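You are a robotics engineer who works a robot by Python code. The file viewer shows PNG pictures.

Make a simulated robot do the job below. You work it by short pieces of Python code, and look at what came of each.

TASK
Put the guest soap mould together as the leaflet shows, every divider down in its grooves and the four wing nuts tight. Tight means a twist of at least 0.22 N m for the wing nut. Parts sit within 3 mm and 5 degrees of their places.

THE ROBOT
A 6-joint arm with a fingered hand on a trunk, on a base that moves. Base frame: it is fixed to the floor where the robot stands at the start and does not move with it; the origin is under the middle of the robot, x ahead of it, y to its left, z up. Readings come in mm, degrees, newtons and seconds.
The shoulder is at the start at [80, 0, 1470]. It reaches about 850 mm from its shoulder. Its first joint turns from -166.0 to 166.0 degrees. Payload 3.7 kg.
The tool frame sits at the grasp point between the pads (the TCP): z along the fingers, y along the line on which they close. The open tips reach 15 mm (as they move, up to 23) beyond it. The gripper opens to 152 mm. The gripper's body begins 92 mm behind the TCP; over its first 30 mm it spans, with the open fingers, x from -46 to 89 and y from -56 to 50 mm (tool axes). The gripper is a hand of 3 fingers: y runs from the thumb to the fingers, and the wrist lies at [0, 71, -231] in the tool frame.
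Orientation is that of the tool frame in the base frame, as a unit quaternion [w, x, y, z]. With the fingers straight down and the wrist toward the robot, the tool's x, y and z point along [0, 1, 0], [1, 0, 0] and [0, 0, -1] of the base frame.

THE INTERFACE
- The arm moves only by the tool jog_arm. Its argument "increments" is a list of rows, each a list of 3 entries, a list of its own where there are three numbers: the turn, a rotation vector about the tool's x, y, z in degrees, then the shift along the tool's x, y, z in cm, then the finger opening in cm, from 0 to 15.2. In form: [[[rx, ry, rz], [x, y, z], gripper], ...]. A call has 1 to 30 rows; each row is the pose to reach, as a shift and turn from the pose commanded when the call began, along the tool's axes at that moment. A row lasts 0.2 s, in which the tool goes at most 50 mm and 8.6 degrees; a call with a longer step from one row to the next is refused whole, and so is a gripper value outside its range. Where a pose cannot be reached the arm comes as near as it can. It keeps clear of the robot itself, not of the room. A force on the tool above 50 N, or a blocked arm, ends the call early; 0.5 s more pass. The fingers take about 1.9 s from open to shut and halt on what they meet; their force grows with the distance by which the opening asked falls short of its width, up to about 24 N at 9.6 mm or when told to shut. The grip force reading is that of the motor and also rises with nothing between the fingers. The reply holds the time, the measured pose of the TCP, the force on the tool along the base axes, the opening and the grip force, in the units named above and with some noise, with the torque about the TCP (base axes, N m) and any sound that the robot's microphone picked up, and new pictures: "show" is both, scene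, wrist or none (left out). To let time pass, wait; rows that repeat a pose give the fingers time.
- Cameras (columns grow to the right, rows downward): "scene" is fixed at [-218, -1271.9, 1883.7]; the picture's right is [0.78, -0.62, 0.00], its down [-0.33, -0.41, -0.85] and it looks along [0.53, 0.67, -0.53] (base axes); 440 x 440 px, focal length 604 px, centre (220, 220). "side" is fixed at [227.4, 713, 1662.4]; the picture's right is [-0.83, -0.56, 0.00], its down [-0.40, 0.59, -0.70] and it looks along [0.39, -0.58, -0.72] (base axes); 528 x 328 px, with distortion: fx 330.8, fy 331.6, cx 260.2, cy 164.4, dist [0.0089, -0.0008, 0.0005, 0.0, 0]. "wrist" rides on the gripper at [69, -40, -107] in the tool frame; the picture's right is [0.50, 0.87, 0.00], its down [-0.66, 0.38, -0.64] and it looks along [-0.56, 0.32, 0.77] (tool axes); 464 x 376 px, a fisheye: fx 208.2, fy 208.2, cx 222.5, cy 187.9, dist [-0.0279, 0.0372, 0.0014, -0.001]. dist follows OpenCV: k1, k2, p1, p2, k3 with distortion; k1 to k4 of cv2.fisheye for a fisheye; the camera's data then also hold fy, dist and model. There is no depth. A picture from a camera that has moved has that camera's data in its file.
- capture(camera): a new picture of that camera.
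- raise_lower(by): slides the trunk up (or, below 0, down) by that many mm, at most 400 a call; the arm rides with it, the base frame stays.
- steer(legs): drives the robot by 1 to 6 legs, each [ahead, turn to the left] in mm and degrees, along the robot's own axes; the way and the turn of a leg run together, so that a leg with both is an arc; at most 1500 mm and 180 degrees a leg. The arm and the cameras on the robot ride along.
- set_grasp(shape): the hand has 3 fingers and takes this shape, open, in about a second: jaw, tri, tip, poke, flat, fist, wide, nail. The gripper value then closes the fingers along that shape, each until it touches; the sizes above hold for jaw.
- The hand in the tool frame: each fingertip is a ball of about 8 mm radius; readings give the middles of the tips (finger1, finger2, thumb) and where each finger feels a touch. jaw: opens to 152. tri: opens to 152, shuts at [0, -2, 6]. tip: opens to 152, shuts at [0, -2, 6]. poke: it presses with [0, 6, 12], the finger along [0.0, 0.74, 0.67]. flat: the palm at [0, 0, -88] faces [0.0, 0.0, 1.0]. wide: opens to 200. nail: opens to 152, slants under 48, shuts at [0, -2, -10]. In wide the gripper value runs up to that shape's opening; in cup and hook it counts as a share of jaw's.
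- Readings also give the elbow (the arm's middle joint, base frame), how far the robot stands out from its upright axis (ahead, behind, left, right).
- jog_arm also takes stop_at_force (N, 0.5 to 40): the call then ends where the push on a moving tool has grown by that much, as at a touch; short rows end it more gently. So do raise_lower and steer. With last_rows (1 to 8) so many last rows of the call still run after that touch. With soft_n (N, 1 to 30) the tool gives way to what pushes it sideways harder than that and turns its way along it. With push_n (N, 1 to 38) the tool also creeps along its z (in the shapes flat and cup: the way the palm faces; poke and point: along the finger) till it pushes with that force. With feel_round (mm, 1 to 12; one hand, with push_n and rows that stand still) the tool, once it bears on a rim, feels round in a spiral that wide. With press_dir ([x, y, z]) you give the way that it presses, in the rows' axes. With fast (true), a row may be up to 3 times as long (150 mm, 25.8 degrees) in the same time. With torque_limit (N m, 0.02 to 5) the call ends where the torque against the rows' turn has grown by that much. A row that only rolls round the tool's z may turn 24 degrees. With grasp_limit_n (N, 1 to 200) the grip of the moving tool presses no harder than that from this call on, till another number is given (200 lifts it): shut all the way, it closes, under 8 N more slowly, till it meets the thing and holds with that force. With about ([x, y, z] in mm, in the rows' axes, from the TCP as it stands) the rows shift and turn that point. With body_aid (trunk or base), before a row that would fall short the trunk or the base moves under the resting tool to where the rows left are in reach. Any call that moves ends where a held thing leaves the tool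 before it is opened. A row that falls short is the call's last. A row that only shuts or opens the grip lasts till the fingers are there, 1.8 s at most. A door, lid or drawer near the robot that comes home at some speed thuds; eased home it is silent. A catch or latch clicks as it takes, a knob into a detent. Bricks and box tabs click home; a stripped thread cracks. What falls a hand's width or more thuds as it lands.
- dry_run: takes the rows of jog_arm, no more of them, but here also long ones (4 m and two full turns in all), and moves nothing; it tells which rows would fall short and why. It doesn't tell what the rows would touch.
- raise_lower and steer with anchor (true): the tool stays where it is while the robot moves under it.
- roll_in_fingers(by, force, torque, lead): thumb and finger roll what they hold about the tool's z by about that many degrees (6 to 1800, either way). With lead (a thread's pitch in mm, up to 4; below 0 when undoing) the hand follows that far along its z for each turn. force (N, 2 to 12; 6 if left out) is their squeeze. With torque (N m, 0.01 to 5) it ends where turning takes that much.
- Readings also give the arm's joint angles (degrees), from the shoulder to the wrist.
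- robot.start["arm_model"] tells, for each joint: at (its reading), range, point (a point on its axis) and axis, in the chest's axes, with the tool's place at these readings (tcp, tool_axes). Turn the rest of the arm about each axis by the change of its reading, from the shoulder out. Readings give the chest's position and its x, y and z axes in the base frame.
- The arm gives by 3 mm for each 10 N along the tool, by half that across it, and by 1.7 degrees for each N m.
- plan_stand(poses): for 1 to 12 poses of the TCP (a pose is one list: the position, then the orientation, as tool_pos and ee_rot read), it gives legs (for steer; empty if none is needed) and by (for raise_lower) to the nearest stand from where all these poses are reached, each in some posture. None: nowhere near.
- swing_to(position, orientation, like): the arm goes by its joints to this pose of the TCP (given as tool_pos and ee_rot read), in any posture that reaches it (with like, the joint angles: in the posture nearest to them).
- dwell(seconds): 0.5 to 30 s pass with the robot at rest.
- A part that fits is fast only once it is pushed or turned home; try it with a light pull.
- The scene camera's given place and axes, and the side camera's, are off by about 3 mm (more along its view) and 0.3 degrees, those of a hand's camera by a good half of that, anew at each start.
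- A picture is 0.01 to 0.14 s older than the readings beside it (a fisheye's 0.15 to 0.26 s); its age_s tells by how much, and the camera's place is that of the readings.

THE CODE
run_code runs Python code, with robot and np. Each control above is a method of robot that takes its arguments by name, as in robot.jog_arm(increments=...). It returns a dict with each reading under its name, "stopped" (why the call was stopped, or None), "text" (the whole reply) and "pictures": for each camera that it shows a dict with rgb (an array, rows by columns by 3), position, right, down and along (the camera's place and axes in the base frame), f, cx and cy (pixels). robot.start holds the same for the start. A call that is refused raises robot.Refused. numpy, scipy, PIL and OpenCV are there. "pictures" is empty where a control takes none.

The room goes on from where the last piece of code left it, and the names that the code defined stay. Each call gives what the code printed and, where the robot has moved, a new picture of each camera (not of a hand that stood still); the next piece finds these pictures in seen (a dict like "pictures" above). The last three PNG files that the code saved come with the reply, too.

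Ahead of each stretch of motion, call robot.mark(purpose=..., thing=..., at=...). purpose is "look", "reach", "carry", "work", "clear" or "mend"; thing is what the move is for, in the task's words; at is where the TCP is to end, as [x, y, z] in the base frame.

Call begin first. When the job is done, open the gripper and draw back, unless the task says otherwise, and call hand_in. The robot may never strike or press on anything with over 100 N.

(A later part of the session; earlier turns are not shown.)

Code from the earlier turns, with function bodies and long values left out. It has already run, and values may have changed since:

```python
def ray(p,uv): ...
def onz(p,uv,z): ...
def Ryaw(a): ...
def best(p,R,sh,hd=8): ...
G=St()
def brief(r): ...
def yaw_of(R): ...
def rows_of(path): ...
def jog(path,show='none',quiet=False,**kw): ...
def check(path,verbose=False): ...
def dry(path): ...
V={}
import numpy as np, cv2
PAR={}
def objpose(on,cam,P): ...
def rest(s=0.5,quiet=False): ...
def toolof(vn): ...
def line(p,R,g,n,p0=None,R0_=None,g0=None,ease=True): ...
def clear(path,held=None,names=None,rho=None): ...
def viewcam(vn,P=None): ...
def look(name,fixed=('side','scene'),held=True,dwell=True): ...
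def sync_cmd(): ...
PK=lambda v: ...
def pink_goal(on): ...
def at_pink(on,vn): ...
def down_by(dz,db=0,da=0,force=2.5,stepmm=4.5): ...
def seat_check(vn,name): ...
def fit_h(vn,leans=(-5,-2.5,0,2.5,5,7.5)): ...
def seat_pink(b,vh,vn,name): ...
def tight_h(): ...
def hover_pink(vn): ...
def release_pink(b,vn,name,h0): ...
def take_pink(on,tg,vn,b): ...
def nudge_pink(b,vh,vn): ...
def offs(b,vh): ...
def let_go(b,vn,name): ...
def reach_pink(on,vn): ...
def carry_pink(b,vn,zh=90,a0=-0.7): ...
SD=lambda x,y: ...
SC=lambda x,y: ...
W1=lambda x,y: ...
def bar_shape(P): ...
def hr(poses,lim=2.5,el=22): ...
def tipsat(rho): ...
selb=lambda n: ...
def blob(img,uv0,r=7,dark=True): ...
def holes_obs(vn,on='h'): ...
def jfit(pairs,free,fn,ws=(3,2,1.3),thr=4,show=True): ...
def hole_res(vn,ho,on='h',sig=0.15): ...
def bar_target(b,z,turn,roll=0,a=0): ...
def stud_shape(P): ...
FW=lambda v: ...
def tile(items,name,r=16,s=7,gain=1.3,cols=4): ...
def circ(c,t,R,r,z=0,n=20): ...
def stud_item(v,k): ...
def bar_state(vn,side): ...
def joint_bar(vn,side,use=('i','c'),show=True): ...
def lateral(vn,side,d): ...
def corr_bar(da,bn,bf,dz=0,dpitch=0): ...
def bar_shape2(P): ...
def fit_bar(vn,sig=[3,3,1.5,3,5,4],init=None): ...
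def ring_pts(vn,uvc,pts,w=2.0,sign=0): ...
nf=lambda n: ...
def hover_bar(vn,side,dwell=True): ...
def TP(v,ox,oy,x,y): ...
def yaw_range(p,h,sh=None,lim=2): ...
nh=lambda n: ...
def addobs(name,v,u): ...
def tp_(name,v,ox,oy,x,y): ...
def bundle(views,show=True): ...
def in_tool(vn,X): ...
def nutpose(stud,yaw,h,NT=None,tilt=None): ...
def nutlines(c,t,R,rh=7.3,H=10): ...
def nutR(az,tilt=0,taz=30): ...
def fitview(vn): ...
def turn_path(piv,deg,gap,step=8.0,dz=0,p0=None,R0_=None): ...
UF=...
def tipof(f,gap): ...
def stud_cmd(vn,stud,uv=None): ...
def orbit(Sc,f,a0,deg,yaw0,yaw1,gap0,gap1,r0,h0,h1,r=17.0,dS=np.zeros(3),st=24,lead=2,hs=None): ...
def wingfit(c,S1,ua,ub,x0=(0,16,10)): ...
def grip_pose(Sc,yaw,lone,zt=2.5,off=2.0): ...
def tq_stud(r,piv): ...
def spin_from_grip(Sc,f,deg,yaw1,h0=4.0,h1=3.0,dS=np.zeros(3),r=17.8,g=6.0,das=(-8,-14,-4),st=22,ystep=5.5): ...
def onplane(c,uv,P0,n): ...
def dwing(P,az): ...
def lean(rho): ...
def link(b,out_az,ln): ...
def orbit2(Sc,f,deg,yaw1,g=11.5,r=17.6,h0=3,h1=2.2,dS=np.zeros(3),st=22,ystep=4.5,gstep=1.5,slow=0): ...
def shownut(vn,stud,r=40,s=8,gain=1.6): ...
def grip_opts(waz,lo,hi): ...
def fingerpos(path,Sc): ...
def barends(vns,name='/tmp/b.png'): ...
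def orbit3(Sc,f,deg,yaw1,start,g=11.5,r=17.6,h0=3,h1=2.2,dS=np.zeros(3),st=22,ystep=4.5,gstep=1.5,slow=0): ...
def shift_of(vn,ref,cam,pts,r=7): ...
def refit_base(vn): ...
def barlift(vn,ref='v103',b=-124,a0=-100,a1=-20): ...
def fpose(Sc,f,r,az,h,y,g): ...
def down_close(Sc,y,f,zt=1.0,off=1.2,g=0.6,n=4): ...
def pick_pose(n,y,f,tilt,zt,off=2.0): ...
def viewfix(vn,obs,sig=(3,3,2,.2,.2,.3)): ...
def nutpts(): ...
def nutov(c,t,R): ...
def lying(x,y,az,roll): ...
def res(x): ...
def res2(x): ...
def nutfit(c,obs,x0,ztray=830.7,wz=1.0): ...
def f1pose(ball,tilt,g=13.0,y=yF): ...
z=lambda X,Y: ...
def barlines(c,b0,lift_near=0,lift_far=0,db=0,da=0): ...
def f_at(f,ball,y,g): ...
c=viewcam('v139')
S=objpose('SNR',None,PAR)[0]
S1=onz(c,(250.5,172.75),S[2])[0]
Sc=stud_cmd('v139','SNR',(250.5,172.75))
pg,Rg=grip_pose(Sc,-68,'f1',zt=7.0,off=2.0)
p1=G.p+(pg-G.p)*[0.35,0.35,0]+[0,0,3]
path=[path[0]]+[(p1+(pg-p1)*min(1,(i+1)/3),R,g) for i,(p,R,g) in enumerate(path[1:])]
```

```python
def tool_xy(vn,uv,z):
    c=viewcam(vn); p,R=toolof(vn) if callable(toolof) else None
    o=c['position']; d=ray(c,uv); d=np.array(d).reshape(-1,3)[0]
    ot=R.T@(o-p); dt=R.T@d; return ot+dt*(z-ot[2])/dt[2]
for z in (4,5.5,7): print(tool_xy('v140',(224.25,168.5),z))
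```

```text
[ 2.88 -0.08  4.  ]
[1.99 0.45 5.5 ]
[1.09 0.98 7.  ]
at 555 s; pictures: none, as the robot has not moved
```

```python
robot.mark(purpose='work',thing='wing nut (near right)',at=[580.7,-130.7,913.5])
r=jog([(G.p.copy(),G.R.copy(),2.6)]+[(G.p.copy(),G.R.copy(),0.0)]*3,grasp_limit_n=6)
piv=np.array([1.4,0.9,0])
path=turn_path(piv,-64,0.0,step=7)
if check(path)>2:
    r=jog(path+[path[-1]]*1,push_n=3); print('tq',tq_stud(r,piv))
    look('v141',held=False); shownut('v141','SNR')
```

```text
t 557.5 stop None pos [577.0, -130.7, 913.2] yaw -68.32 zax [-0. -0. -1.] F [-1.7, 1.6, -0.2] T [0.02, -0.02, -0.01] gap 6.9 gf 5.4
    mean force: [-0.77, 0.79, 0.23] | fingertips: [[14.2, 8.2, 7.1], [-11.0, 6.6, 5.8], [-0.1, -12.5, 6.7]] | touch: [[8.1, 5.4, 7.0], [-4.8, 5.3, 6.0], [1.7, -6.8, 7.4]] | joint angles: [1.6, -9.8, 0.0, 110.4, 40.9, -105.8, 87.9] | joints allow a turn about the tool's z of: [70.0, -10.0] | chest position: [288.2, -253.8, 1473.0]
    cmd-meas [ 1.96 -2.3   2.04] [ 0.02 -0.11  0.32]
rows 10 min margin 11.1
t 560.2 stop None pos [579.7, -129.4, 912.0] yaw -132.20 zax [-0.  0. -1.] F [-1.9, 3.5, 1.6] T [0.02, -0.01, 0.04] gap 7.0 gf 5.8
    fingertips: [[14.2, 8.2, 7.1], [-11.0, 6.6, 5.8], [0.1, -10.4, 6.1]] | touch: [[8.1, 5.9, 7.5], [-6.0, 3.7, 5.7], [2.2, -6.9, 7.5]] | joint angles: [-7.1, -21.2, 0.0, 119.1, 20.9, -63.2, 147.1] | joints allow a turn about the tool's z of: [0.0, -80.0] | chest position: [288.3, -253.4, 1473.0]
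    cmd-meas [0. 0. 0.] [0. 0. 0.]
tq 0.04153932712325042
scores [4296, 4268, 4260, 4257, 3061, 1971]
n 1148 median |r| 0.22 
stud in tool [1.24 1.43 4.97] [224.99 170.4 ]
at 561 s; pictures: scene, wrist, side, a.png
```

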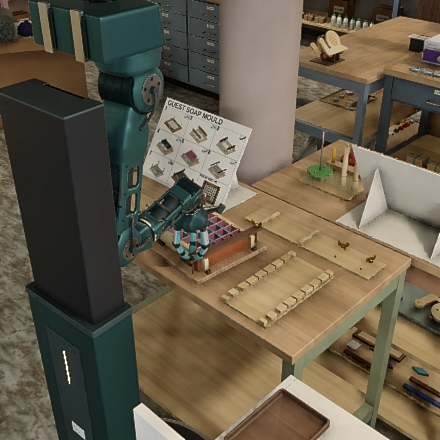

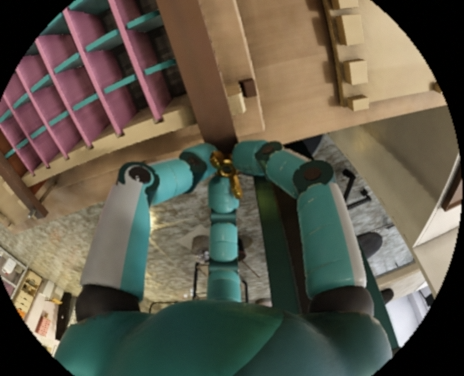

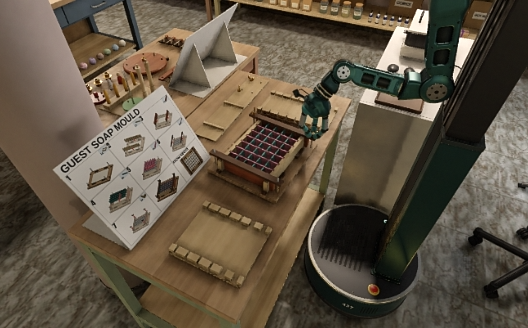

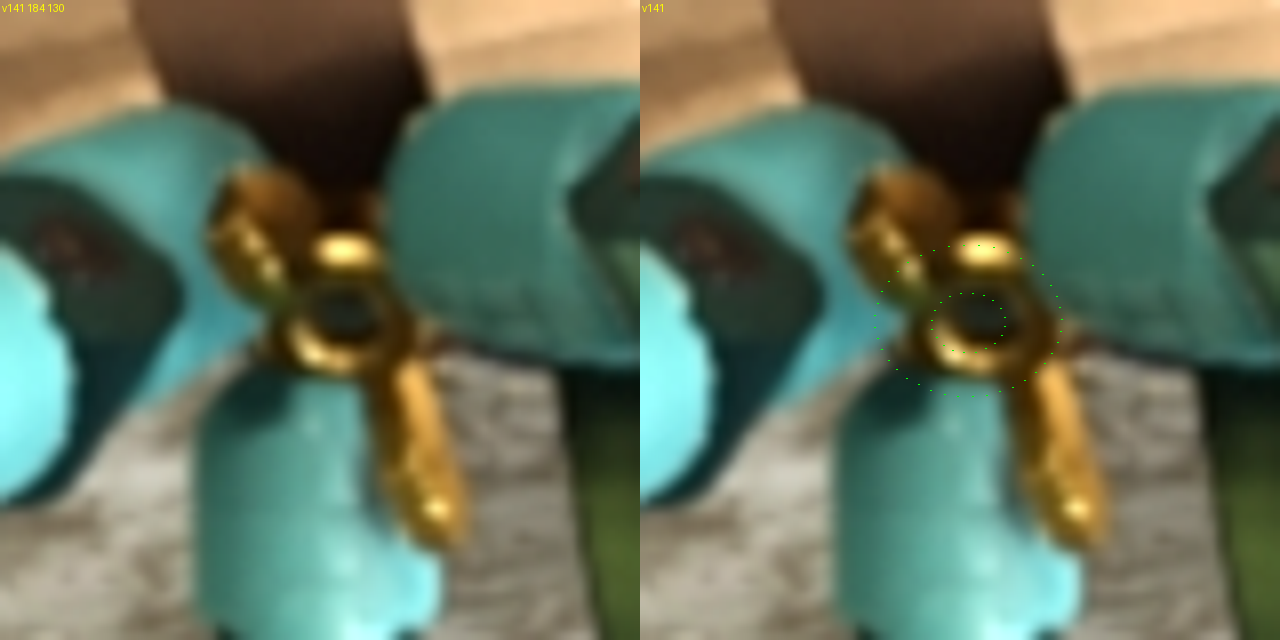

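```python
print(sync_cmd(), G.p, yaw_of(G.R))
print('Sc',Sc, 'now', stud_cmd('v141','SNR',(226.3,169.6)), G.p+G.R@tool_xy('v141',(226.3,169.6),5.0))
def to_orbit(Sc,f,yaw1,g=8.5,r=16.0,h=6.3,daz=0,g0=None,rs=(17.5,21,23,23,22,19.5)):
    y0=yaw_of(G.R); g0=0.9 if g0 is None else g0
    b=G.p+G.R@tipof(f,g0)-Sc; a0=np.degrees(np.arctan2(b[1],b[0])); out=[]
    rr=list(rs)+[r]; n=len(rr)
    for i in range(n):
        gg=min(g,g0+1.4*(i+1)); s=i/(n-1); R=Ryaw(y0+(yaw1-y0)*s); a=np.radians(a0+daz*s)
        hh=b[2]+(h-b[2])*min(1,i/3)
        sh=np.tan(np.radians(lean(8+5*gg)))*4*s
        out.append((Sc+[rr[i]*np.cos(a),rr[i]*np.sin(a),hh]-R@(tipof(f,gg)+UF[f]*sh),R,gg))
    return out
pre=to_orbit(Sc,'f1',-100,daz=-15)
orb=orbit3(Sc,'f1',500,-100,pre[-1],g=8.5,r=16,h0=6.3,h1=5.0,slow=1)
fingerpos(pre+orb[:6],Sc); check(pre+orb); print(len(pre+orb)); dry(pre+orb); print(lean(50.5))
```

```text
(array([-0.22, -0.47, -0.3 ]), array([ 0.02,  0.09, -0.13])) [ 579.48 -129.87  911.7 ] -132.33176451175635
Sc [ 580.94 -133.28  908.24] now [ 580.1  -132.24  907.02] [ 579.84 -132.7   906.69]
2.3 ['f1 r17 az-75 h-3', 'f2 r21 az164 h-3', 'th r20 az54 h-3']
3.7 ['f1 r21 az-77 h0', 'f2 r33 az167 h0', 'th r27 az69 h0']
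5.1 ['f1 r22 az-80 h3', 'f2 r46 az169 h3', 'th r37 az82 h3']
6.5 ['f1 r22 az-83 h6', 'f2 r61 az171 h6', 'th r48 az93 h6']
7.9 ['f1 r21 az-86 h6', 'f2 r76 az174 h6', 'th r61 az101 h6']
8.5 ['f1 r19 az-90 h6', 'f2 r84 az177 h6', 'th r70 az108 h6']
8.5 ['f1 r15 az-94 h6', 'f2 r87 az180 h6', 'th r74 az115 h6']
8.5 ['f1 r15 az-108 h6', 'f2 r91 az180 h6', 'th r76 az117 h6']
8.5 ['f1 r16 az-122 h6', 'f2 r94 az179 h6', 'th r79 az119 h6']
8.5 ['f1 r16 az-144 h6', 'f2 r99 az177 h6', 'th r84 az121 h6']
8.5 ['f1 r17 az-164 h6', 'f2 r103 az174 h6', 'th r90 az121 h6']
8.5 ['f1 r17 az175 h6', 'f2 r105 az171 h6', 'th r96 az119 h6']
8.5 ['f1 r18 az155 h6', 'f2 r105 az168 h6', 'th r101 az117 h6']
rows 31 min margin 24.8
31
would fall short: row 9, 10, 11, 12, 13, 14, 26, 27, 28, 29, 30 (row 9: the arm would meet the robot's body; short by 5.0 mm and 0.0 degrees; the last pose is in reach with the trunk moved by -50.0 mm; with body_aid the robot looks for a place from which the rows are in reach)
fingertips at the last pose, as now bent (base frame): [[539.0, -102.0, 912.0], [516.0, -95.0, 913.0], [530.0, -80.0, 912.0]]
22.29416156388077
at 561 s; pictures: scene, wrist, side
```

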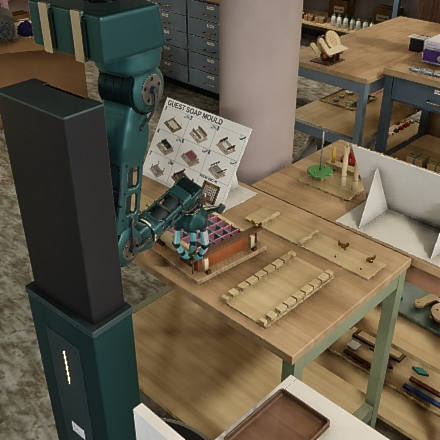

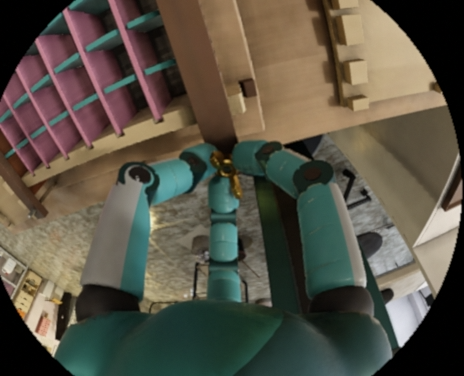

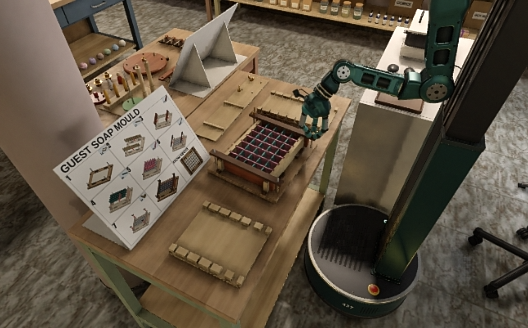

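```python
for f in ('f2','th','f1'):
    for y in (-130,-120,-110,-100,-90,-80,-70):
        pre=to_orbit(Sc,f,y); orb=orbit3(Sc,f,380,y,pre[-1],g=8.5,r=16,h0=6.3,h1=5.0)
        t=robot.dry_run(increments=rows_of((pre+orb)[:30]))['text'].split('\n')[0]
        print(f,y,t[:130])
```

```text
f2 -130 every row is in reach
f2 -120 every row is in reach
f2 -110 every row is in reach
f2 -100 every row is in reach
f2 -90 every row is in reach
f2 -80 every row is in reach
f2 -70 every row is in reach
th -130 would fall short: row 3, 4, 5, 6, 7, 8, 9, 10, 11, 12, 13, 14, 15, 16, 17, 18, 19, 20, 21, 22, 23, 24, 25 (row 3: the arm would me
th -120 would fall short: row 3, 4, 5, 6, 7, 8, 9, 10, 11, 12, 13, 14, 15, 16, 17, 18, 19, 20, 21, 22, 23, 24, 25 (row 3: the arm would me
th -110 would fall short: row 16, 17, 18, 19, 20, 21, 22, 23 (row 16: the arm would meet the robot's body; short by 7.0 mm and 0.0 degrees
th -100 every row is in reach
th -90 every row is in reach
th -80 every row is in reach
th -70 every row is in reach
f1 -130 would fall short: row 9, 10, 11, 12 (row 9: the arm would meet the robot's body; short by 5.0 mm and 0.0 degrees; another posture 
f1 -120 would fall short: row 8, 9, 10, 11, 12, 13, 14, 25 (row 8: the arm would meet the robot's body; short by 3.0 mm and 0.0 degrees; t
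f1 -110 would fall short: row 8, 9, 10, 11, 12, 13, 14, 25 (row 8: the arm would meet the robot's body; short by 3.0 mm and 0.0 degrees; t
f1 -100 would fall short: row 9, 10, 11, 12, 13, 14 (row 9: the arm would meet the robot's body; short by 6.0 mm and 0.0 degrees; the last
f1 -90 would fall short: row 10, 11, 12, 13 (row 10: the arm would meet the robot's body; short by 5.0 mm and 0.0 degrees; another postur
f1 -80 every row is in reach
f1 -70 every row is in reach
at 561 s; pictures: scene, wrist, side
```

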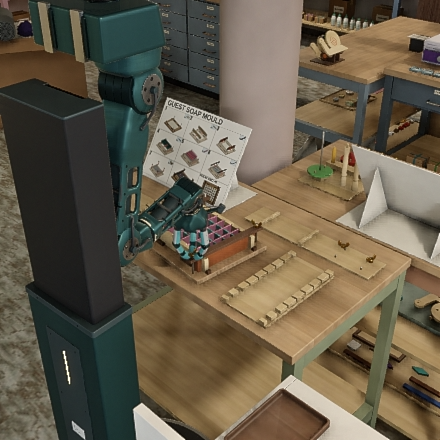

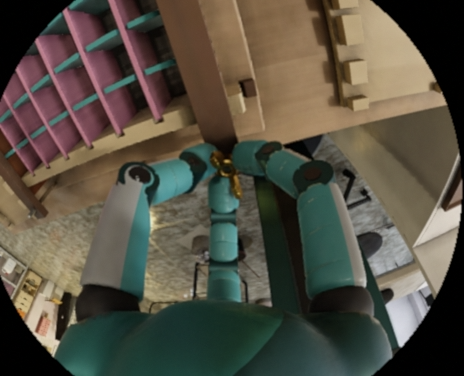

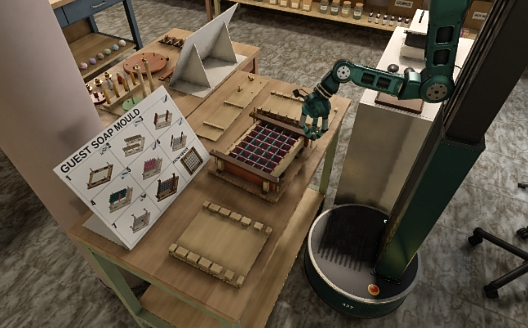

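```python
Sc=np.array([580.4,-132.5,907.8])
pre=to_orbit(Sc,'f2',-118,daz=-70)
orb=orbit3(Sc,'f2',520,-118,pre[-1],g=8.5,r=16,h0=6.3,h1=5.0,slow=1)
fingerpos(pre+orb[:3],Sc); clear(pre+orb)
if check(pre+orb)>2:
    r=jog(pre,quiet=True); brief(r)
    if not r['stopped']:
        r=jog(orb,stop_at_force=6.5)
    look('v142',held=False); shownut('v142','SNR')
```

```text
2.3 ['f1 r18 az-62 h-2', 'f2 r17 az158 h-2', 'th r23 az47 h-2']
3.7 ['f1 r26 az-45 h1', 'f2 r21 az146 h1', 'th r38 az46 h1']
5.1 ['f1 r36 az-32 h4', 'f2 r22 az133 h4', 'th r54 az45 h4']
6.5 ['f1 r51 az-25 h6', 'f2 r22 az121 h6', 'th r71 az43 h6']
7.9 ['f1 r67 az-21 h6', 'f2 r22 az108 h6', 'th r88 az41 h6']
8.5 ['f1 r78 az-19 h6', 'f2 r19 az96 h6', 'th r97 az40 h6']
8.5 ['f1 r83 az-17 h6', 'f2 r16 az82 h6', 'th r99 az39 h6']
8.5 ['f1 r87 az-17 h6', 'f2 r16 az69 h6', 'th r101 az38 h6']
8.5 ['f1 r91 az-17 h6', 'f2 r17 az56 h6', 'th r103 az36 h6']
8.5 ['f1 r96 az-19 h6', 'f2 r17 az36 h6', 'th r105 az33 h6']
-2:stud/h 2:BR_/h 5:stud/h 5:stud/h 6:stud/h 4:stud/h 1:stud/h 1:stud/h 1:stud/h 2:stud/h 3:stud/h 5:stud/h 5:stud/h 5:stud/h 5:stud/h 5:stud/h 4:stud/h 2:stud/h 1:stud/h 1:stud/h 0:stud/h 0:stud/h -1:stud/h 0:stud/h 0:stud/h 1:stud/h 2:stud/h 4:stud/h 5:stud/h 5:stud/h 5:stud/h 5:stud/h
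rows 32 min margin 25.2
t 562.8 stop None pos [634.1, -114.2, 918.8] yaw -117.77 zax [ 0.  0. -1.] F [-0.2, -0.4, 0.2] T [-0.02, 0.01, 0.02] gap 84.0 gf 0.0
    fingertips: [[42.8, 25.1, 6.1], [-43.9, 25.0, 6.2], [-0.3, -50.1, 6.7]] | joint angles: [-3.2, -9.5, 0.0, 111.4, 29.6, -74.6, 131.5] | joints allow a turn about the tool's z of: [30.0, -60.0] | chest position: [289.3, -253.8, 1473.6]
t 569.2 stop None pos [637.4, -147.4, 919.0] yaw -118.02 zax [-0. -0. -1.] F [1.9, -0.1, 1.1] T [0.0, 0.04, 0.0] gap 84.4 gf 0.2
    fingertips: [[42.8, 25.1, 6.1], [-44.1, 24.5, 5.5], [-0.3, -51.8, 5.8]] | touch: [-, [-56.0, 26.7, 0.0], -] | joint angles: [4.6, -10.1, 0.0, 111.9, 32.6, -78.4, 124.9] | joints allow a turn about the tool's z of: [30.0, -60.0] | chest position: [289.6, -254.0, 1473.5]
    cmd-meas [-1.53  1.08 -0.2 ] [ 0.08 -0.14  0.02]
scores [4010, 3984, 3984, 3980, 3979, 2375]
n 1191 median |r| 0.38 
stud in tool [-58.68  11.97  11.54] [200.39 220.61]
at 570 s; pictures: scene, wrist, side, a.png
```

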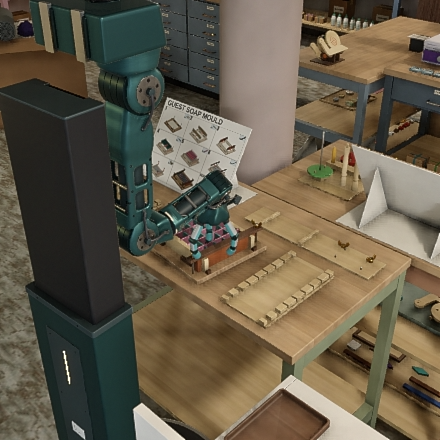

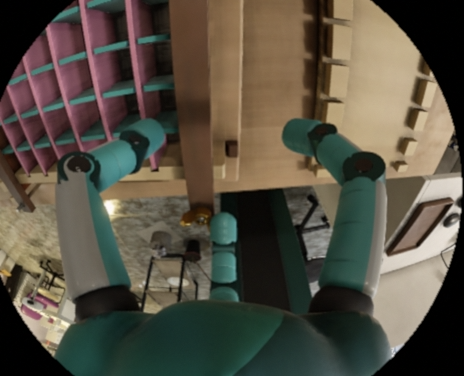

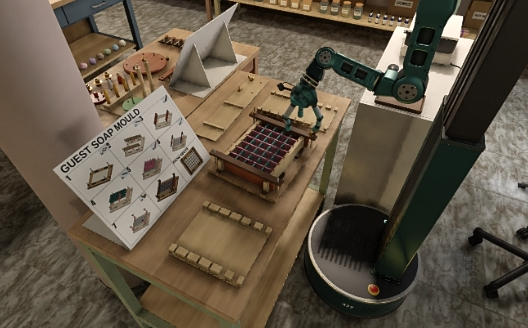

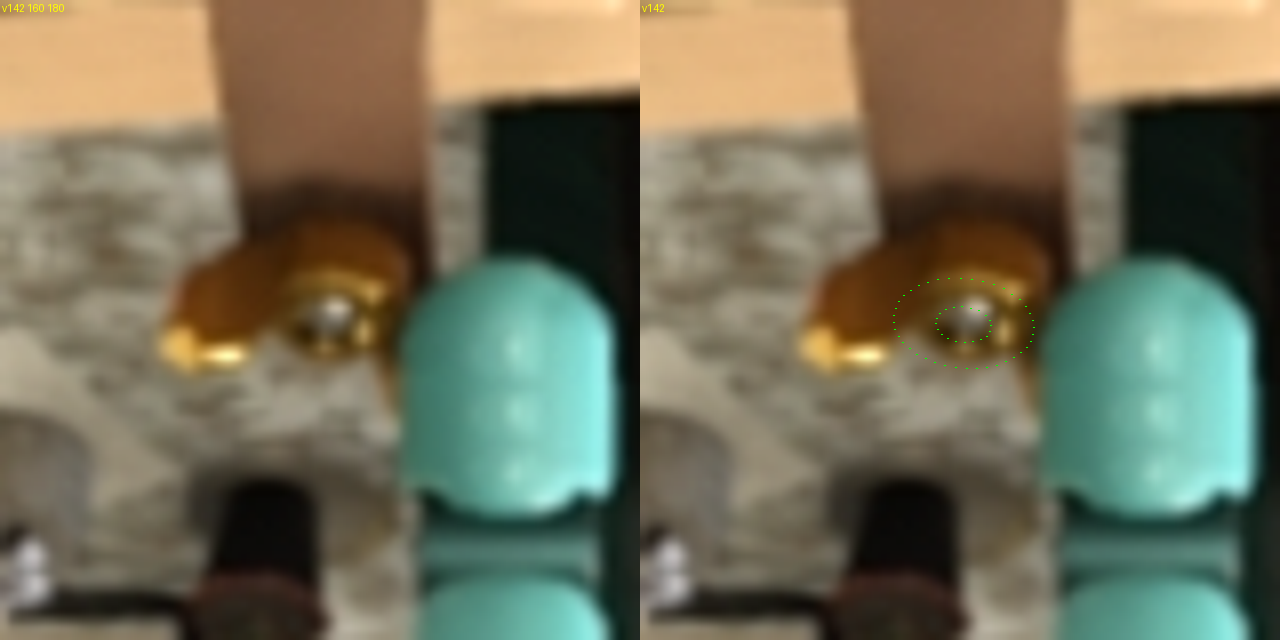

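```python
orb=orbit3(Sc,'f2',620,-118,(G.p,G.R,G.gap),g=8.5,r=16,h0=5.0,h1=3.3,slow=0)
# keep the first rows on the same circle
def orbit4(Sc,f,a0,deg,yaw,g=8.5,r=16,h0=5,h1=3.3,st=22):
    n=int(np.ceil(abs(deg)/st)); R=Ryaw(yaw); sh=np.tan(np.radians(lean(8+5*g)))*4; out=[]
    for i in range(1,n+1):
        s=i/n; a=np.radians(a0-deg*s); out.append((Sc+[r*np.cos(a),r*np.sin(a),h0+(h1-h0)*s]-R@(tipof(f,g)+UF[f]*sh),R,g))
    return out
def orb_az(Sc,f,g=8.5):
    sh=np.tan(np.radians(lean(8+5*g)))*4; b=G.p+G.R@(tipof(f,g)+UF[f]*sh)-Sc; return np.degrees(np.arctan2(b[1],b[0])),np.hypot(*b[:2]),b[2]
a0=orb_az(Sc,'f2'); print(a0)
orb=orbit4(Sc,'f2',a0[0],620,-118)
if check(orb)>2:
    r=jog(orb,stop_at_force=5.5); print(orb_az(Sc,'f2'))
    look('v143',held=False); shownut('v143','SNR'); print(G.last['mean force'])
```

```text
(np.float64(-77.86892279095102), np.float64(16.0), np.float64(5.0))
rows 29 min margin 32.8
t 577.1 stop None pos [648.9, -122.9, 917.8] yaw -118.24 zax [-0.  0. -1.] F [-0.6, 2.1, -0.2] T [0.0, 0.02, -0.12] gap 81.2 gf 0.1
    fingertips: [[42.8, 25.1, 6.1], [-39.0, 21.9, 5.7], [-0.3, -51.8, 5.8]] | touch: [-, [-40.3, 30.9, 2.4], -] | joint angles: [-0.3, -7.6, 0.0, 109.1, 30.7, -75.5, 129.2] | joints allow a turn about the tool's z of: [30.0, -60.0] | chest position: [289.2, -253.4, 1473.6]
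    cmd-meas [-1.57 -1.75 -0.7 ] [-0.17 -0.19  0.24]
(np.float64(22.131077209048932), np.float64(15.999999999999995), np.float64(3.2999999999999545))
scores [4963, 4962, 4895, 4108, 3503, 3417]
n 1398 median |r| 0.41 
stud in tool [-57.86  38.95   9.67] [227.82 231.54]
[1.0, 1.97, -0.39]
at 578 s; pictures: scene, wrist, side, a.png
```

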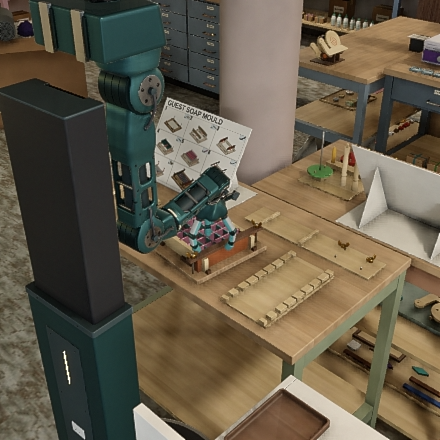

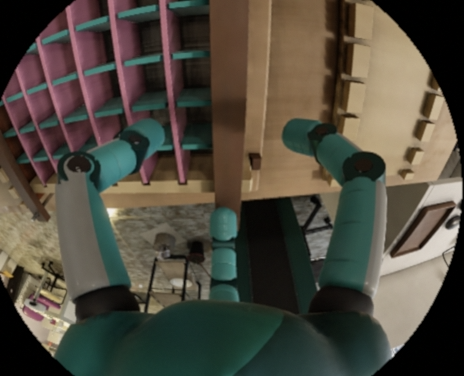

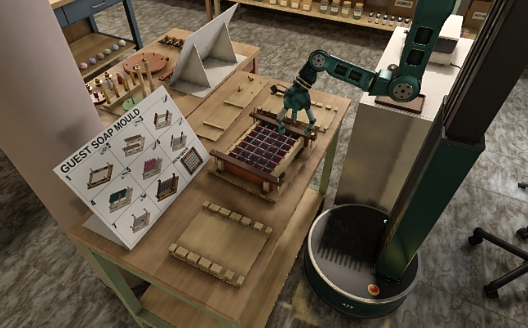

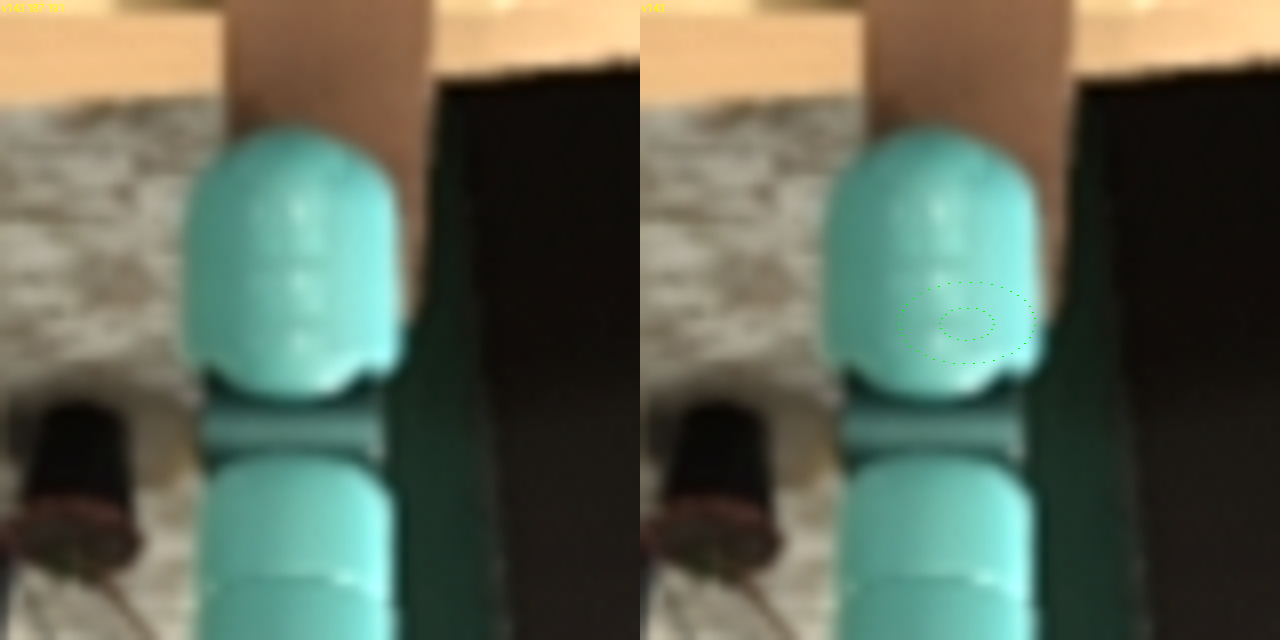

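```python
a0=orb_az(Sc,'f2')
orb=orbit4(Sc,'f2',a0[0],290,-118,h0=3.3,h1=2.5,st=18)
if check(orb)>2:
    r=jog(orb,stop_at_force=5.5); 
    if r['stopped']: print(sync_cmd())
    print(orb_az(Sc,'f2'))
    look('v144',held=False); shownut('v144','SNR'); print(G.last['mean force'])
```

```text
rows 17 min margin 33.1
t 581.6 stop None pos [627.4, -114.5, 915.1] yaw -117.66 zax [-0.01 -0.   -1.  ] F [-4.9, -1.8, -0.8] T [-0.02, 0.02, 0.07] gap 86.6 gf 0.0
    fingertips: [[42.8, 25.1, 6.1], [-48.2, 27.8, 6.2], [-0.3, -50.3, 6.3]] | touch: [-, [-42.4, 24.6, 6.0], -] | joint angles: [-3.5, -10.2, 0.0, 111.2, 29.5, -74.1, 131.6] | joints allow a turn about the tool's z of: [30.0, -60.0] | chest position: [287.9, -254.1, 1472.7]
    cmd-meas [ 4.51 -0.19  1.2 ] [ 0.11 -0.5  -0.34]
(np.float64(92.13107720904875), np.float64(15.999999999999991), np.float64(2.5))
scores [4383, 4329, 4323, 4255, 4251, 2709]
n 1260 median |r| 0.39 
stud in tool [-35.07  37.4    8.9 ] [240.43 216.92]
[-5.06, -1.29, -1.45]
at 583 s; pictures: scene, wrist, side, a.png
```

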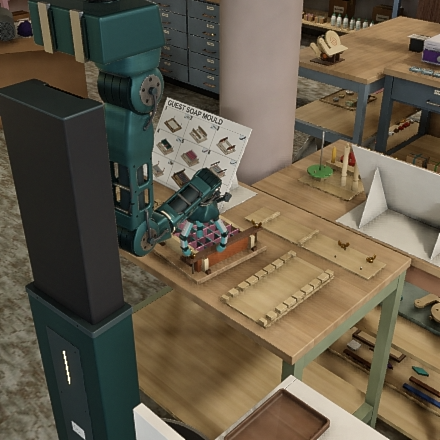

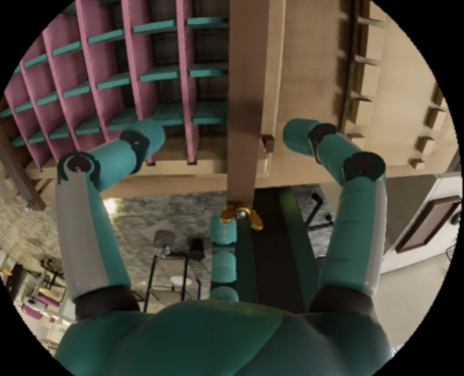

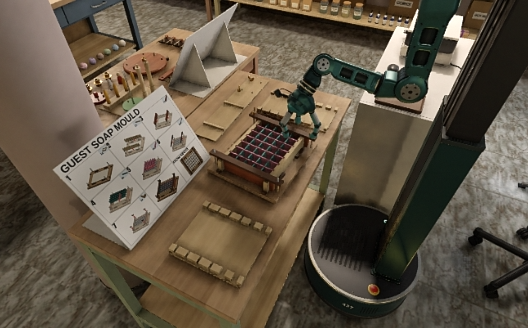

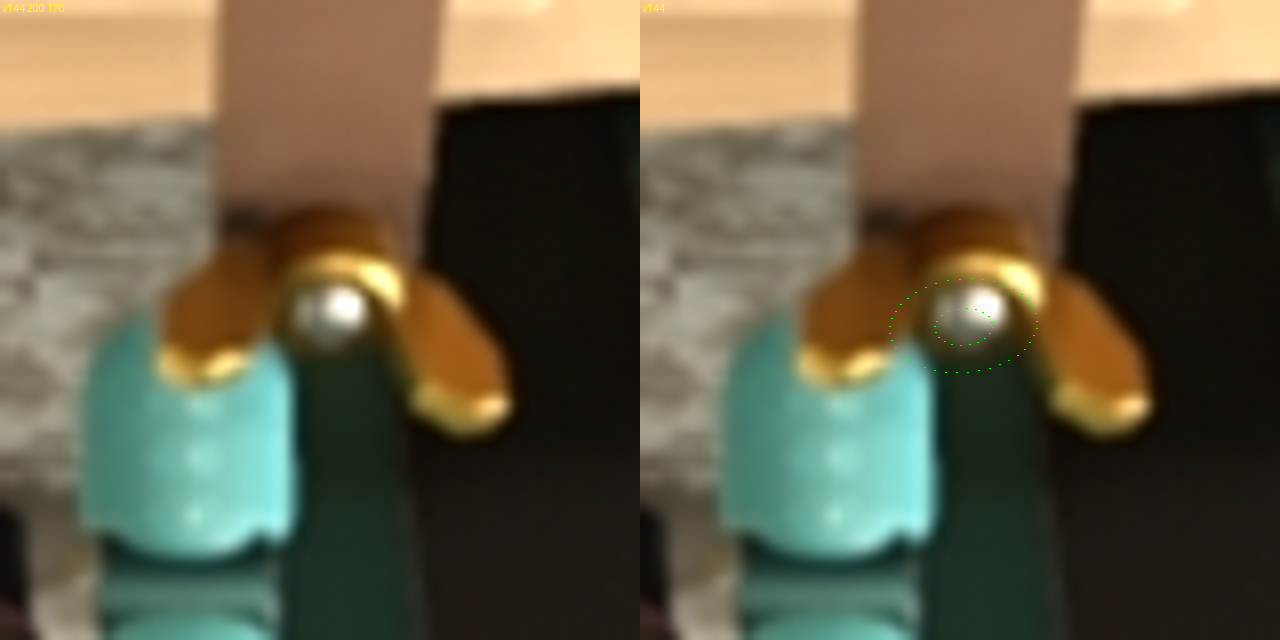

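```python
c=viewcam('v144'); S=objpose('SNR',None,PAR)[0]; S1=onz(c,(241.2,215.8),S[2])[0]; print(S,S1)
w=wingfit(c,S1,np.array([225.6,222.0]),np.array([257.9,227.5])); print(w)
print(stud_cmd('v144','SNR',(241.2,215.8)),Sc)
print(grip_opts(w[0][0],-140,-50))
print(barlift('v144',a0=-30,a1=40))
```

```text
[ 580.36 -129.2   908.14] [ 581.82 -129.69  908.14]
(array([76.1, 13.6,  9.5]), array([-0.27,  0.05, -0.28, -0.01]))
[ 584.84 -131.75  907.45] [ 580.4 -132.5  907.8]
[(-73.9, 'f1'), (-133.9, 'f2')]
[(17.75, 271), (7.25, 150)]
at 583 s; pictures: none, as the robot has not moved
```

```python
robot.mark(purpose='reach',thing='wing nut (near right)',at=[580.7,-130.7,911])
def to_grip(Sc,f,yaw,lone,back=22,zt=5.0,off=1.5,n=8,g=8.5,gend=4.0):
    a0,r0,h0=orb_az(Sc,f,g); y0=yaw_of(G.R); R=G.R; sh=np.tan(np.radians(lean(8+5*g)))*4
    out=[]
    for da,rr in((back*0.6,17),(back*1.2,21)):
        a=np.radians(a0+da); out.append((Sc+[rr*np.cos(a),rr*np.sin(a),h0]-R@(tipof(f,g)+UF[f]*sh),R,g))
    pg,Rg=grip_pose(Sc,yaw,lone,zt=zt,off=off); p0=out[-1][0]
    for i in range(1,n+1):
        s=i/n; sp_=min(1,(i/(n-2))); sp_=sp_*sp_*(3-2*sp_)*0.5+sp_*0.5
        sg=np.clip((i-2)/(n-3),0,1); sz=np.clip((i-2)/(n-2),0,1)
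        p=p0+(pg-p0)*[sp_,sp_,sz]
        out.append((p,Ryaw(y0+(yaw-y0)*s),g+(gend-g)*sg))
    return out
Sc=np.array([580.6,-132.7,907.8])
path=to_grip(Sc,'f2',-74,'f1'); fingerpos(path,Sc); clear(path); check(path); dry(path)
```

```text
8.5 ['f1 r78 az-18 h2', 'f2 r17 az101 h2', 'th r95 az41 h2']
8.5 ['f1 r72 az-18 h2', 'f2 r20 az115 h2', 'th r92 az45 h2']
8.5 ['f1 r71 az-18 h2', 'f2 r17 az140 h2', 'th r85 az49 h2']
8.5 ['f1 r67 az-20 h2', 'f2 r20 az172 h2', 'th r76 az55 h2']
7.6 ['f1 r58 az-20 h2', 'f2 r24 az-170 h2', 'th r63 az62 h2']
6.7 ['f1 r48 az-22 h1', 'f2 r29 az-158 h1', 'th r50 az72 h1']
5.8 ['f1 r39 az-24 h1', 'f2 r32 az-151 h1', 'th r40 az84 h1']
4.9 ['f1 r31 az-26 h0', 'f2 r34 az-147 h0', 'th r33 az97 h0']
4.0 ['f1 r27 az-20 h-0', 'f2 r29 az-142 h-0', 'th r29 az103 h-0']
4.0 ['f1 r26 az-14 h-1', 'f2 r29 az-137 h-1', 'th r29 az109 h-1']
1:stud/h 2:stud/h 1:stud/h 2:stud/h 7:BR_/h 8:BR_/h 7:BR_/h 5:BR_/h 3:BR_/h 2:BR_/h
rows 10 min margin 12.7
every row is in reach
fingertips at the last pose, as now bent (base frame): [[627.0, -145.0, 907.0], [543.0, -170.0, 907.0], [565.0, -85.0, 907.0]]
at 583 s; pictures: scene, wrist, side
```

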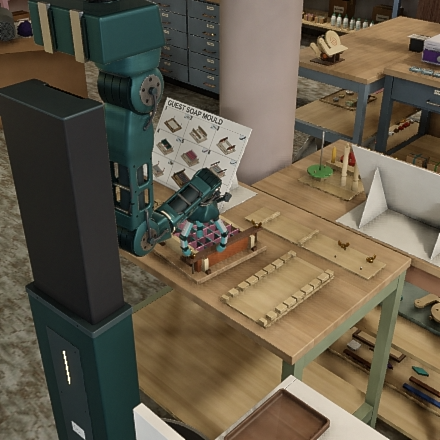

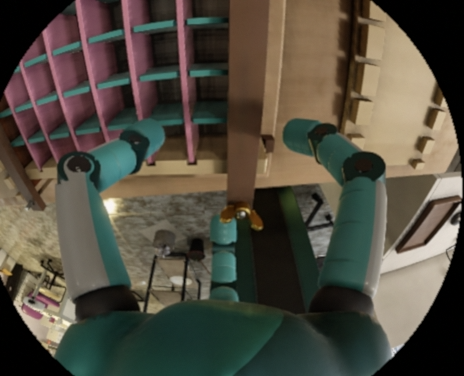

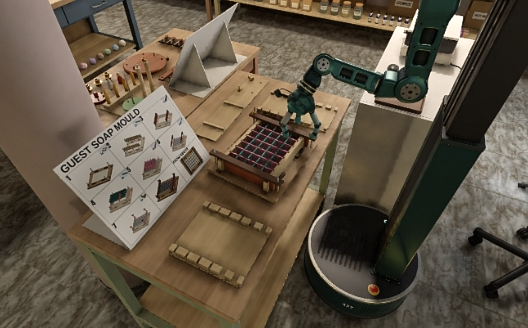

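```python
r=jog(path)
look('v145',held=False); shownut('v145','SNR')
```

```text
t 585.1 stop None pos [579.5, -132.7, 912.6] yaw -74.26 zax [ 0.01 -0.   -1.  ] F [-0.3, 0.1, -0.3] T [0.01, 0.0, -0.01] gap 43.0 gf 0.1
    fingertips: [[25.8, 14.6, 6.1], [-22.8, 12.9, 5.3], [-0.2, -29.6, 6.8]] | joint angles: [2.3, -11.1, 0.0, 111.4, 40.8, -101.9, 91.4] | joints allow a turn about the tool's z of: [60.0, -20.0] | chest position: [288.7, -253.3, 1473.0]
    cmd-meas [-0.36  0.36  0.2 ] [0.07 0.36 0.26]
scores [1853, 1168, 1168, 1167, 968, 512]
n 449 median |r| 0.22 
stud in tool [ 1.15 -1.61  4.18] [220.84 169.28]
at 586 s; pictures: scene, wrist, side, a.png
```

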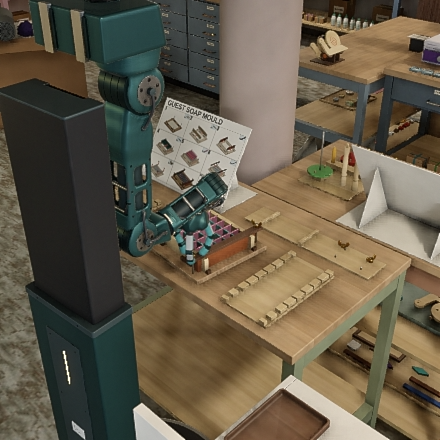

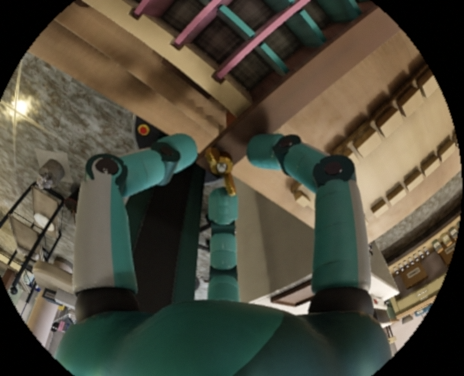

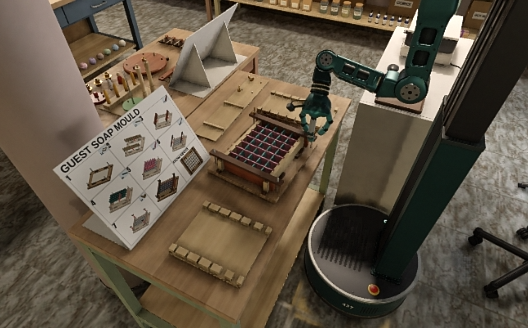

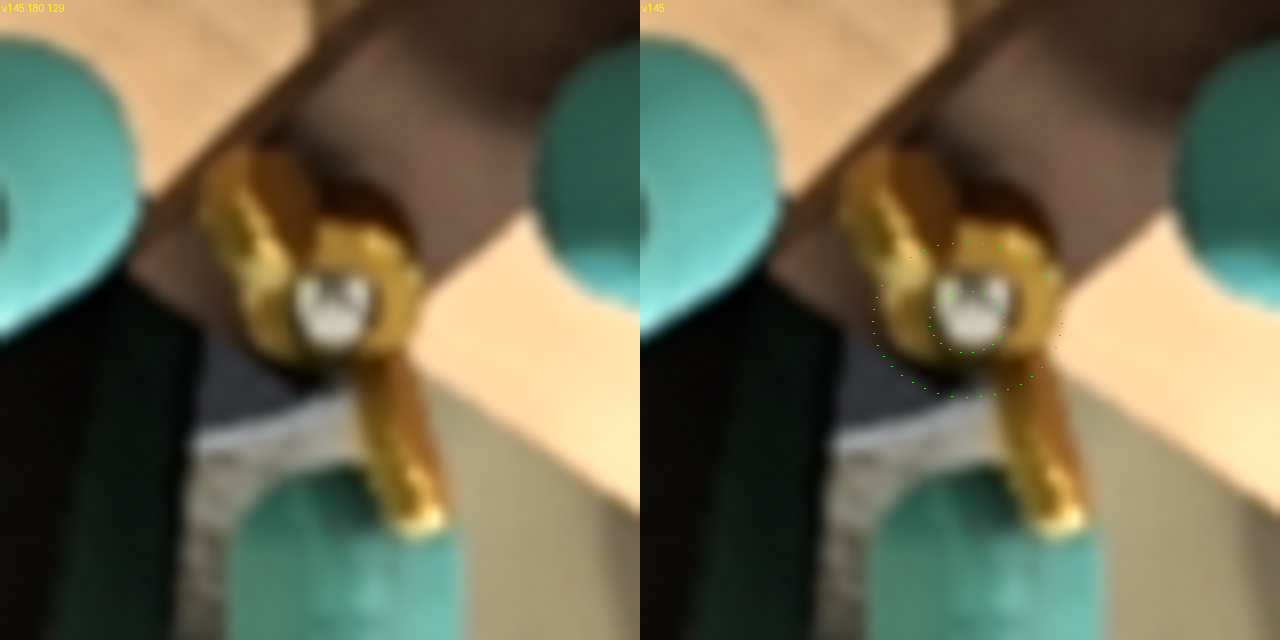

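```python
t=tool_xy('v145',(221.9,169.3),4.5); print(t)
Sc=G.p+G.R@t; print(Sc)
robot.mark(purpose='work',thing='wing nut (near right)',at=[580.7,-130.7,910])
pg,Rg=grip_pose(Sc,-74,'f1',zt=1.5,off=1.4)
r=jog(line(pg,Rg,2.7,3,ease=False),stop_at_force=3.5)
if r['stopped']: print(sync_cmd())
r=jog([(G.p.copy(),G.R.copy(),0.4)]*4,grasp_limit_n=200)
```

```text
[ 1.28 -0.9   4.5 ]
[ 580.13 -131.12  908.3 ]
t 586.7 stop None pos [579.2, -131.3, 910.8] yaw -74.26 zax [ 0.  0. -1.] F [-0.6, 1.0, -0.3] T [0.02, 0.03, 0.01] gap 29.7 gf 6.0
    fingertips: [[19.3, 11.3, 5.0], [-18.1, 11.2, 5.4], [0.2, -21.7, 6.2]] | joint angles: [1.6, -11.1, 0.0, 110.8, 40.7, -101.0, 91.6] | joints allow a turn about the tool's z of: [60.0, -20.0] | chest position: [288.7, -253.4, 1473.0]
    cmd-meas [-0.43  0.52 -1.  ] [-0.15  0.21  0.26]
t 588.0 stop None pos [577.7, -129.3, 911.0] yaw -73.90 zax [ 0.01  0.   -1.  ] F [-3.7, 1.8, 4.1] T [0.0, 0.01, -0.11] gap 22.6 gf 4.6
    mean force: [-2.54, 0.73, 2.21] | fingertips: [[12.3, 7.3, 3.3], [-12.2, 7.2, 3.9], [0.5, -14.7, 3.8]] | touch: [[6.7, 6.2, 5.9], [-6.8, 10.0, 4.3], -] | joint angles: [1.6, -11.0, 0.0, 110.9, 40.8, -101.3, 91.5] | joints allow a turn about the tool's z of: [60.0, -20.0] | chest position: [288.3, -252.9, 1472.4]
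    cmd-meas [ 1.07 -1.48 -1.2 ] [-0.18  0.44 -0.1 ]
at 588 s; pictures: scene, wrist, side
```

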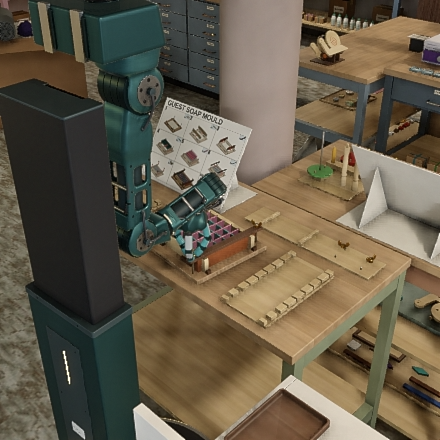

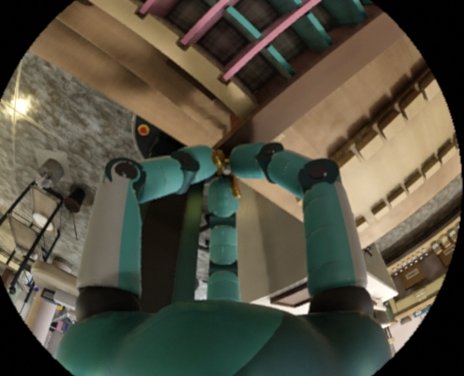

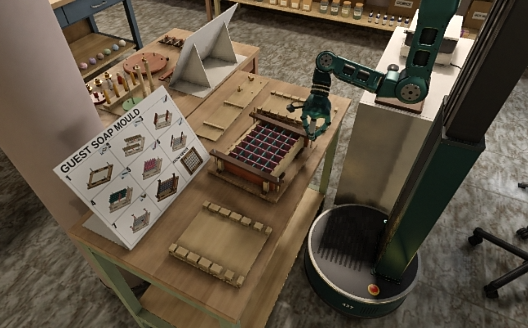

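```python
r=rest(0.6)
look('v146',held=False,dwell=False); shownut('v146','SNR')
```

```text
t 588.6 stop None pos [577.7, -129.3, 910.7] yaw -73.90 zax [ 0.01  0.   -1.  ] F [-3.0, 1.8, 3.0] T [-0.03, -0.03, -0.02] gap 23.1 gf 5.2
    mean force: [-2.55, 1.82, 3.49] | fingertips: [[12.3, 7.3, 3.3], [-12.2, 7.2, 3.9], [-0.1, -15.6, 4.1]] | touch: [[7.2, 5.8, 6.2], [-6.7, 9.7, 3.9], -] | joint angles: [1.6, -11.0, 0.0, 110.8, 40.8, -101.3, 91.5] | chest position: [288.4, -252.9, 1472.4]
scores [1936, 1276, 1265, 1263, 1133, 1042]
n 494 median |r| 0.20 
stud in tool [1.6  1.45 1.59] [225.34 173.07]
at 589 s; pictures: scene, wrist, side, a.png
```

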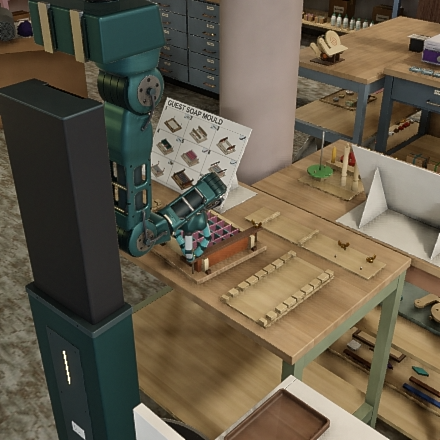

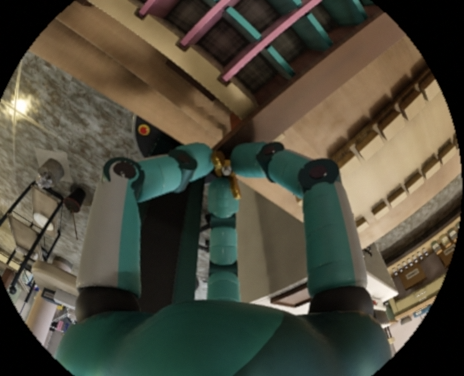

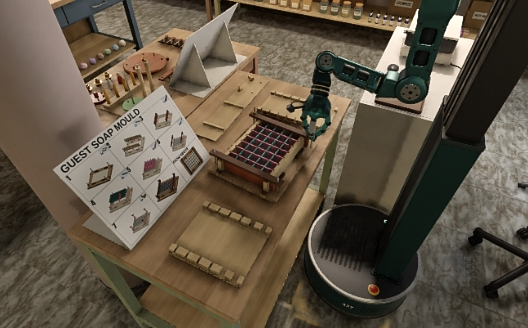

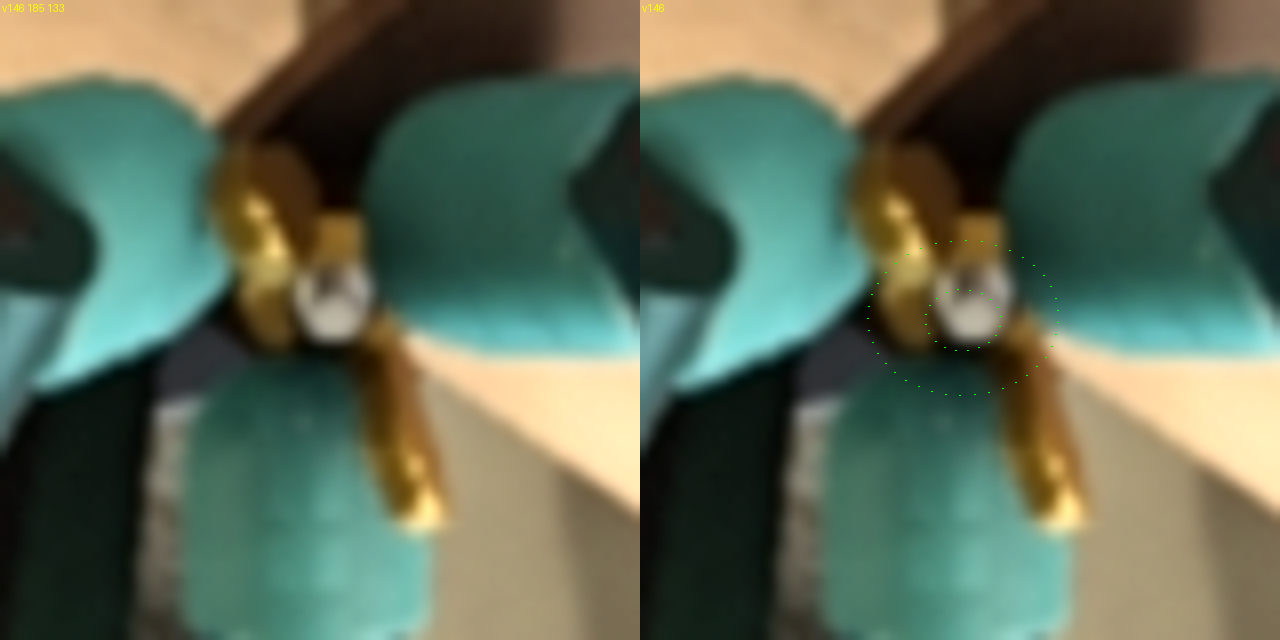

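```python
r=jog([(G.p.copy(),G.R.copy(),0.0)]*5,push_n=5)
```

```text
t 590.2 stop None pos [577.8, -128.9, 910.5] yaw -73.90 zax [ 0.01  0.   -1.  ] F [-2.2, 1.3, 4.6] T [-0.03, -0.03, -0.08] gap 23.0 gf 5.3
    mean force: [-2.39, 1.44, 4.71] | fingertips: [[12.3, 7.3, 3.3], [-12.2, 7.2, 3.9], [-0.1, -15.6, 4.1]] | touch: [[6.9, 6.0, 5.9], [-6.9, 9.5, 4.1], -] | joint angles: [1.5, -11.0, 0.0, 110.8, 40.8, -101.2, 91.5] | joints allow a turn about the tool's z of: [60.0, -20.0] | chest position: [288.4, -253.1, 1472.4]
    cmd-meas [0. 0. 0.] [0. 0. 0.]
at 590 s; pictures: scene, wrist, side
```

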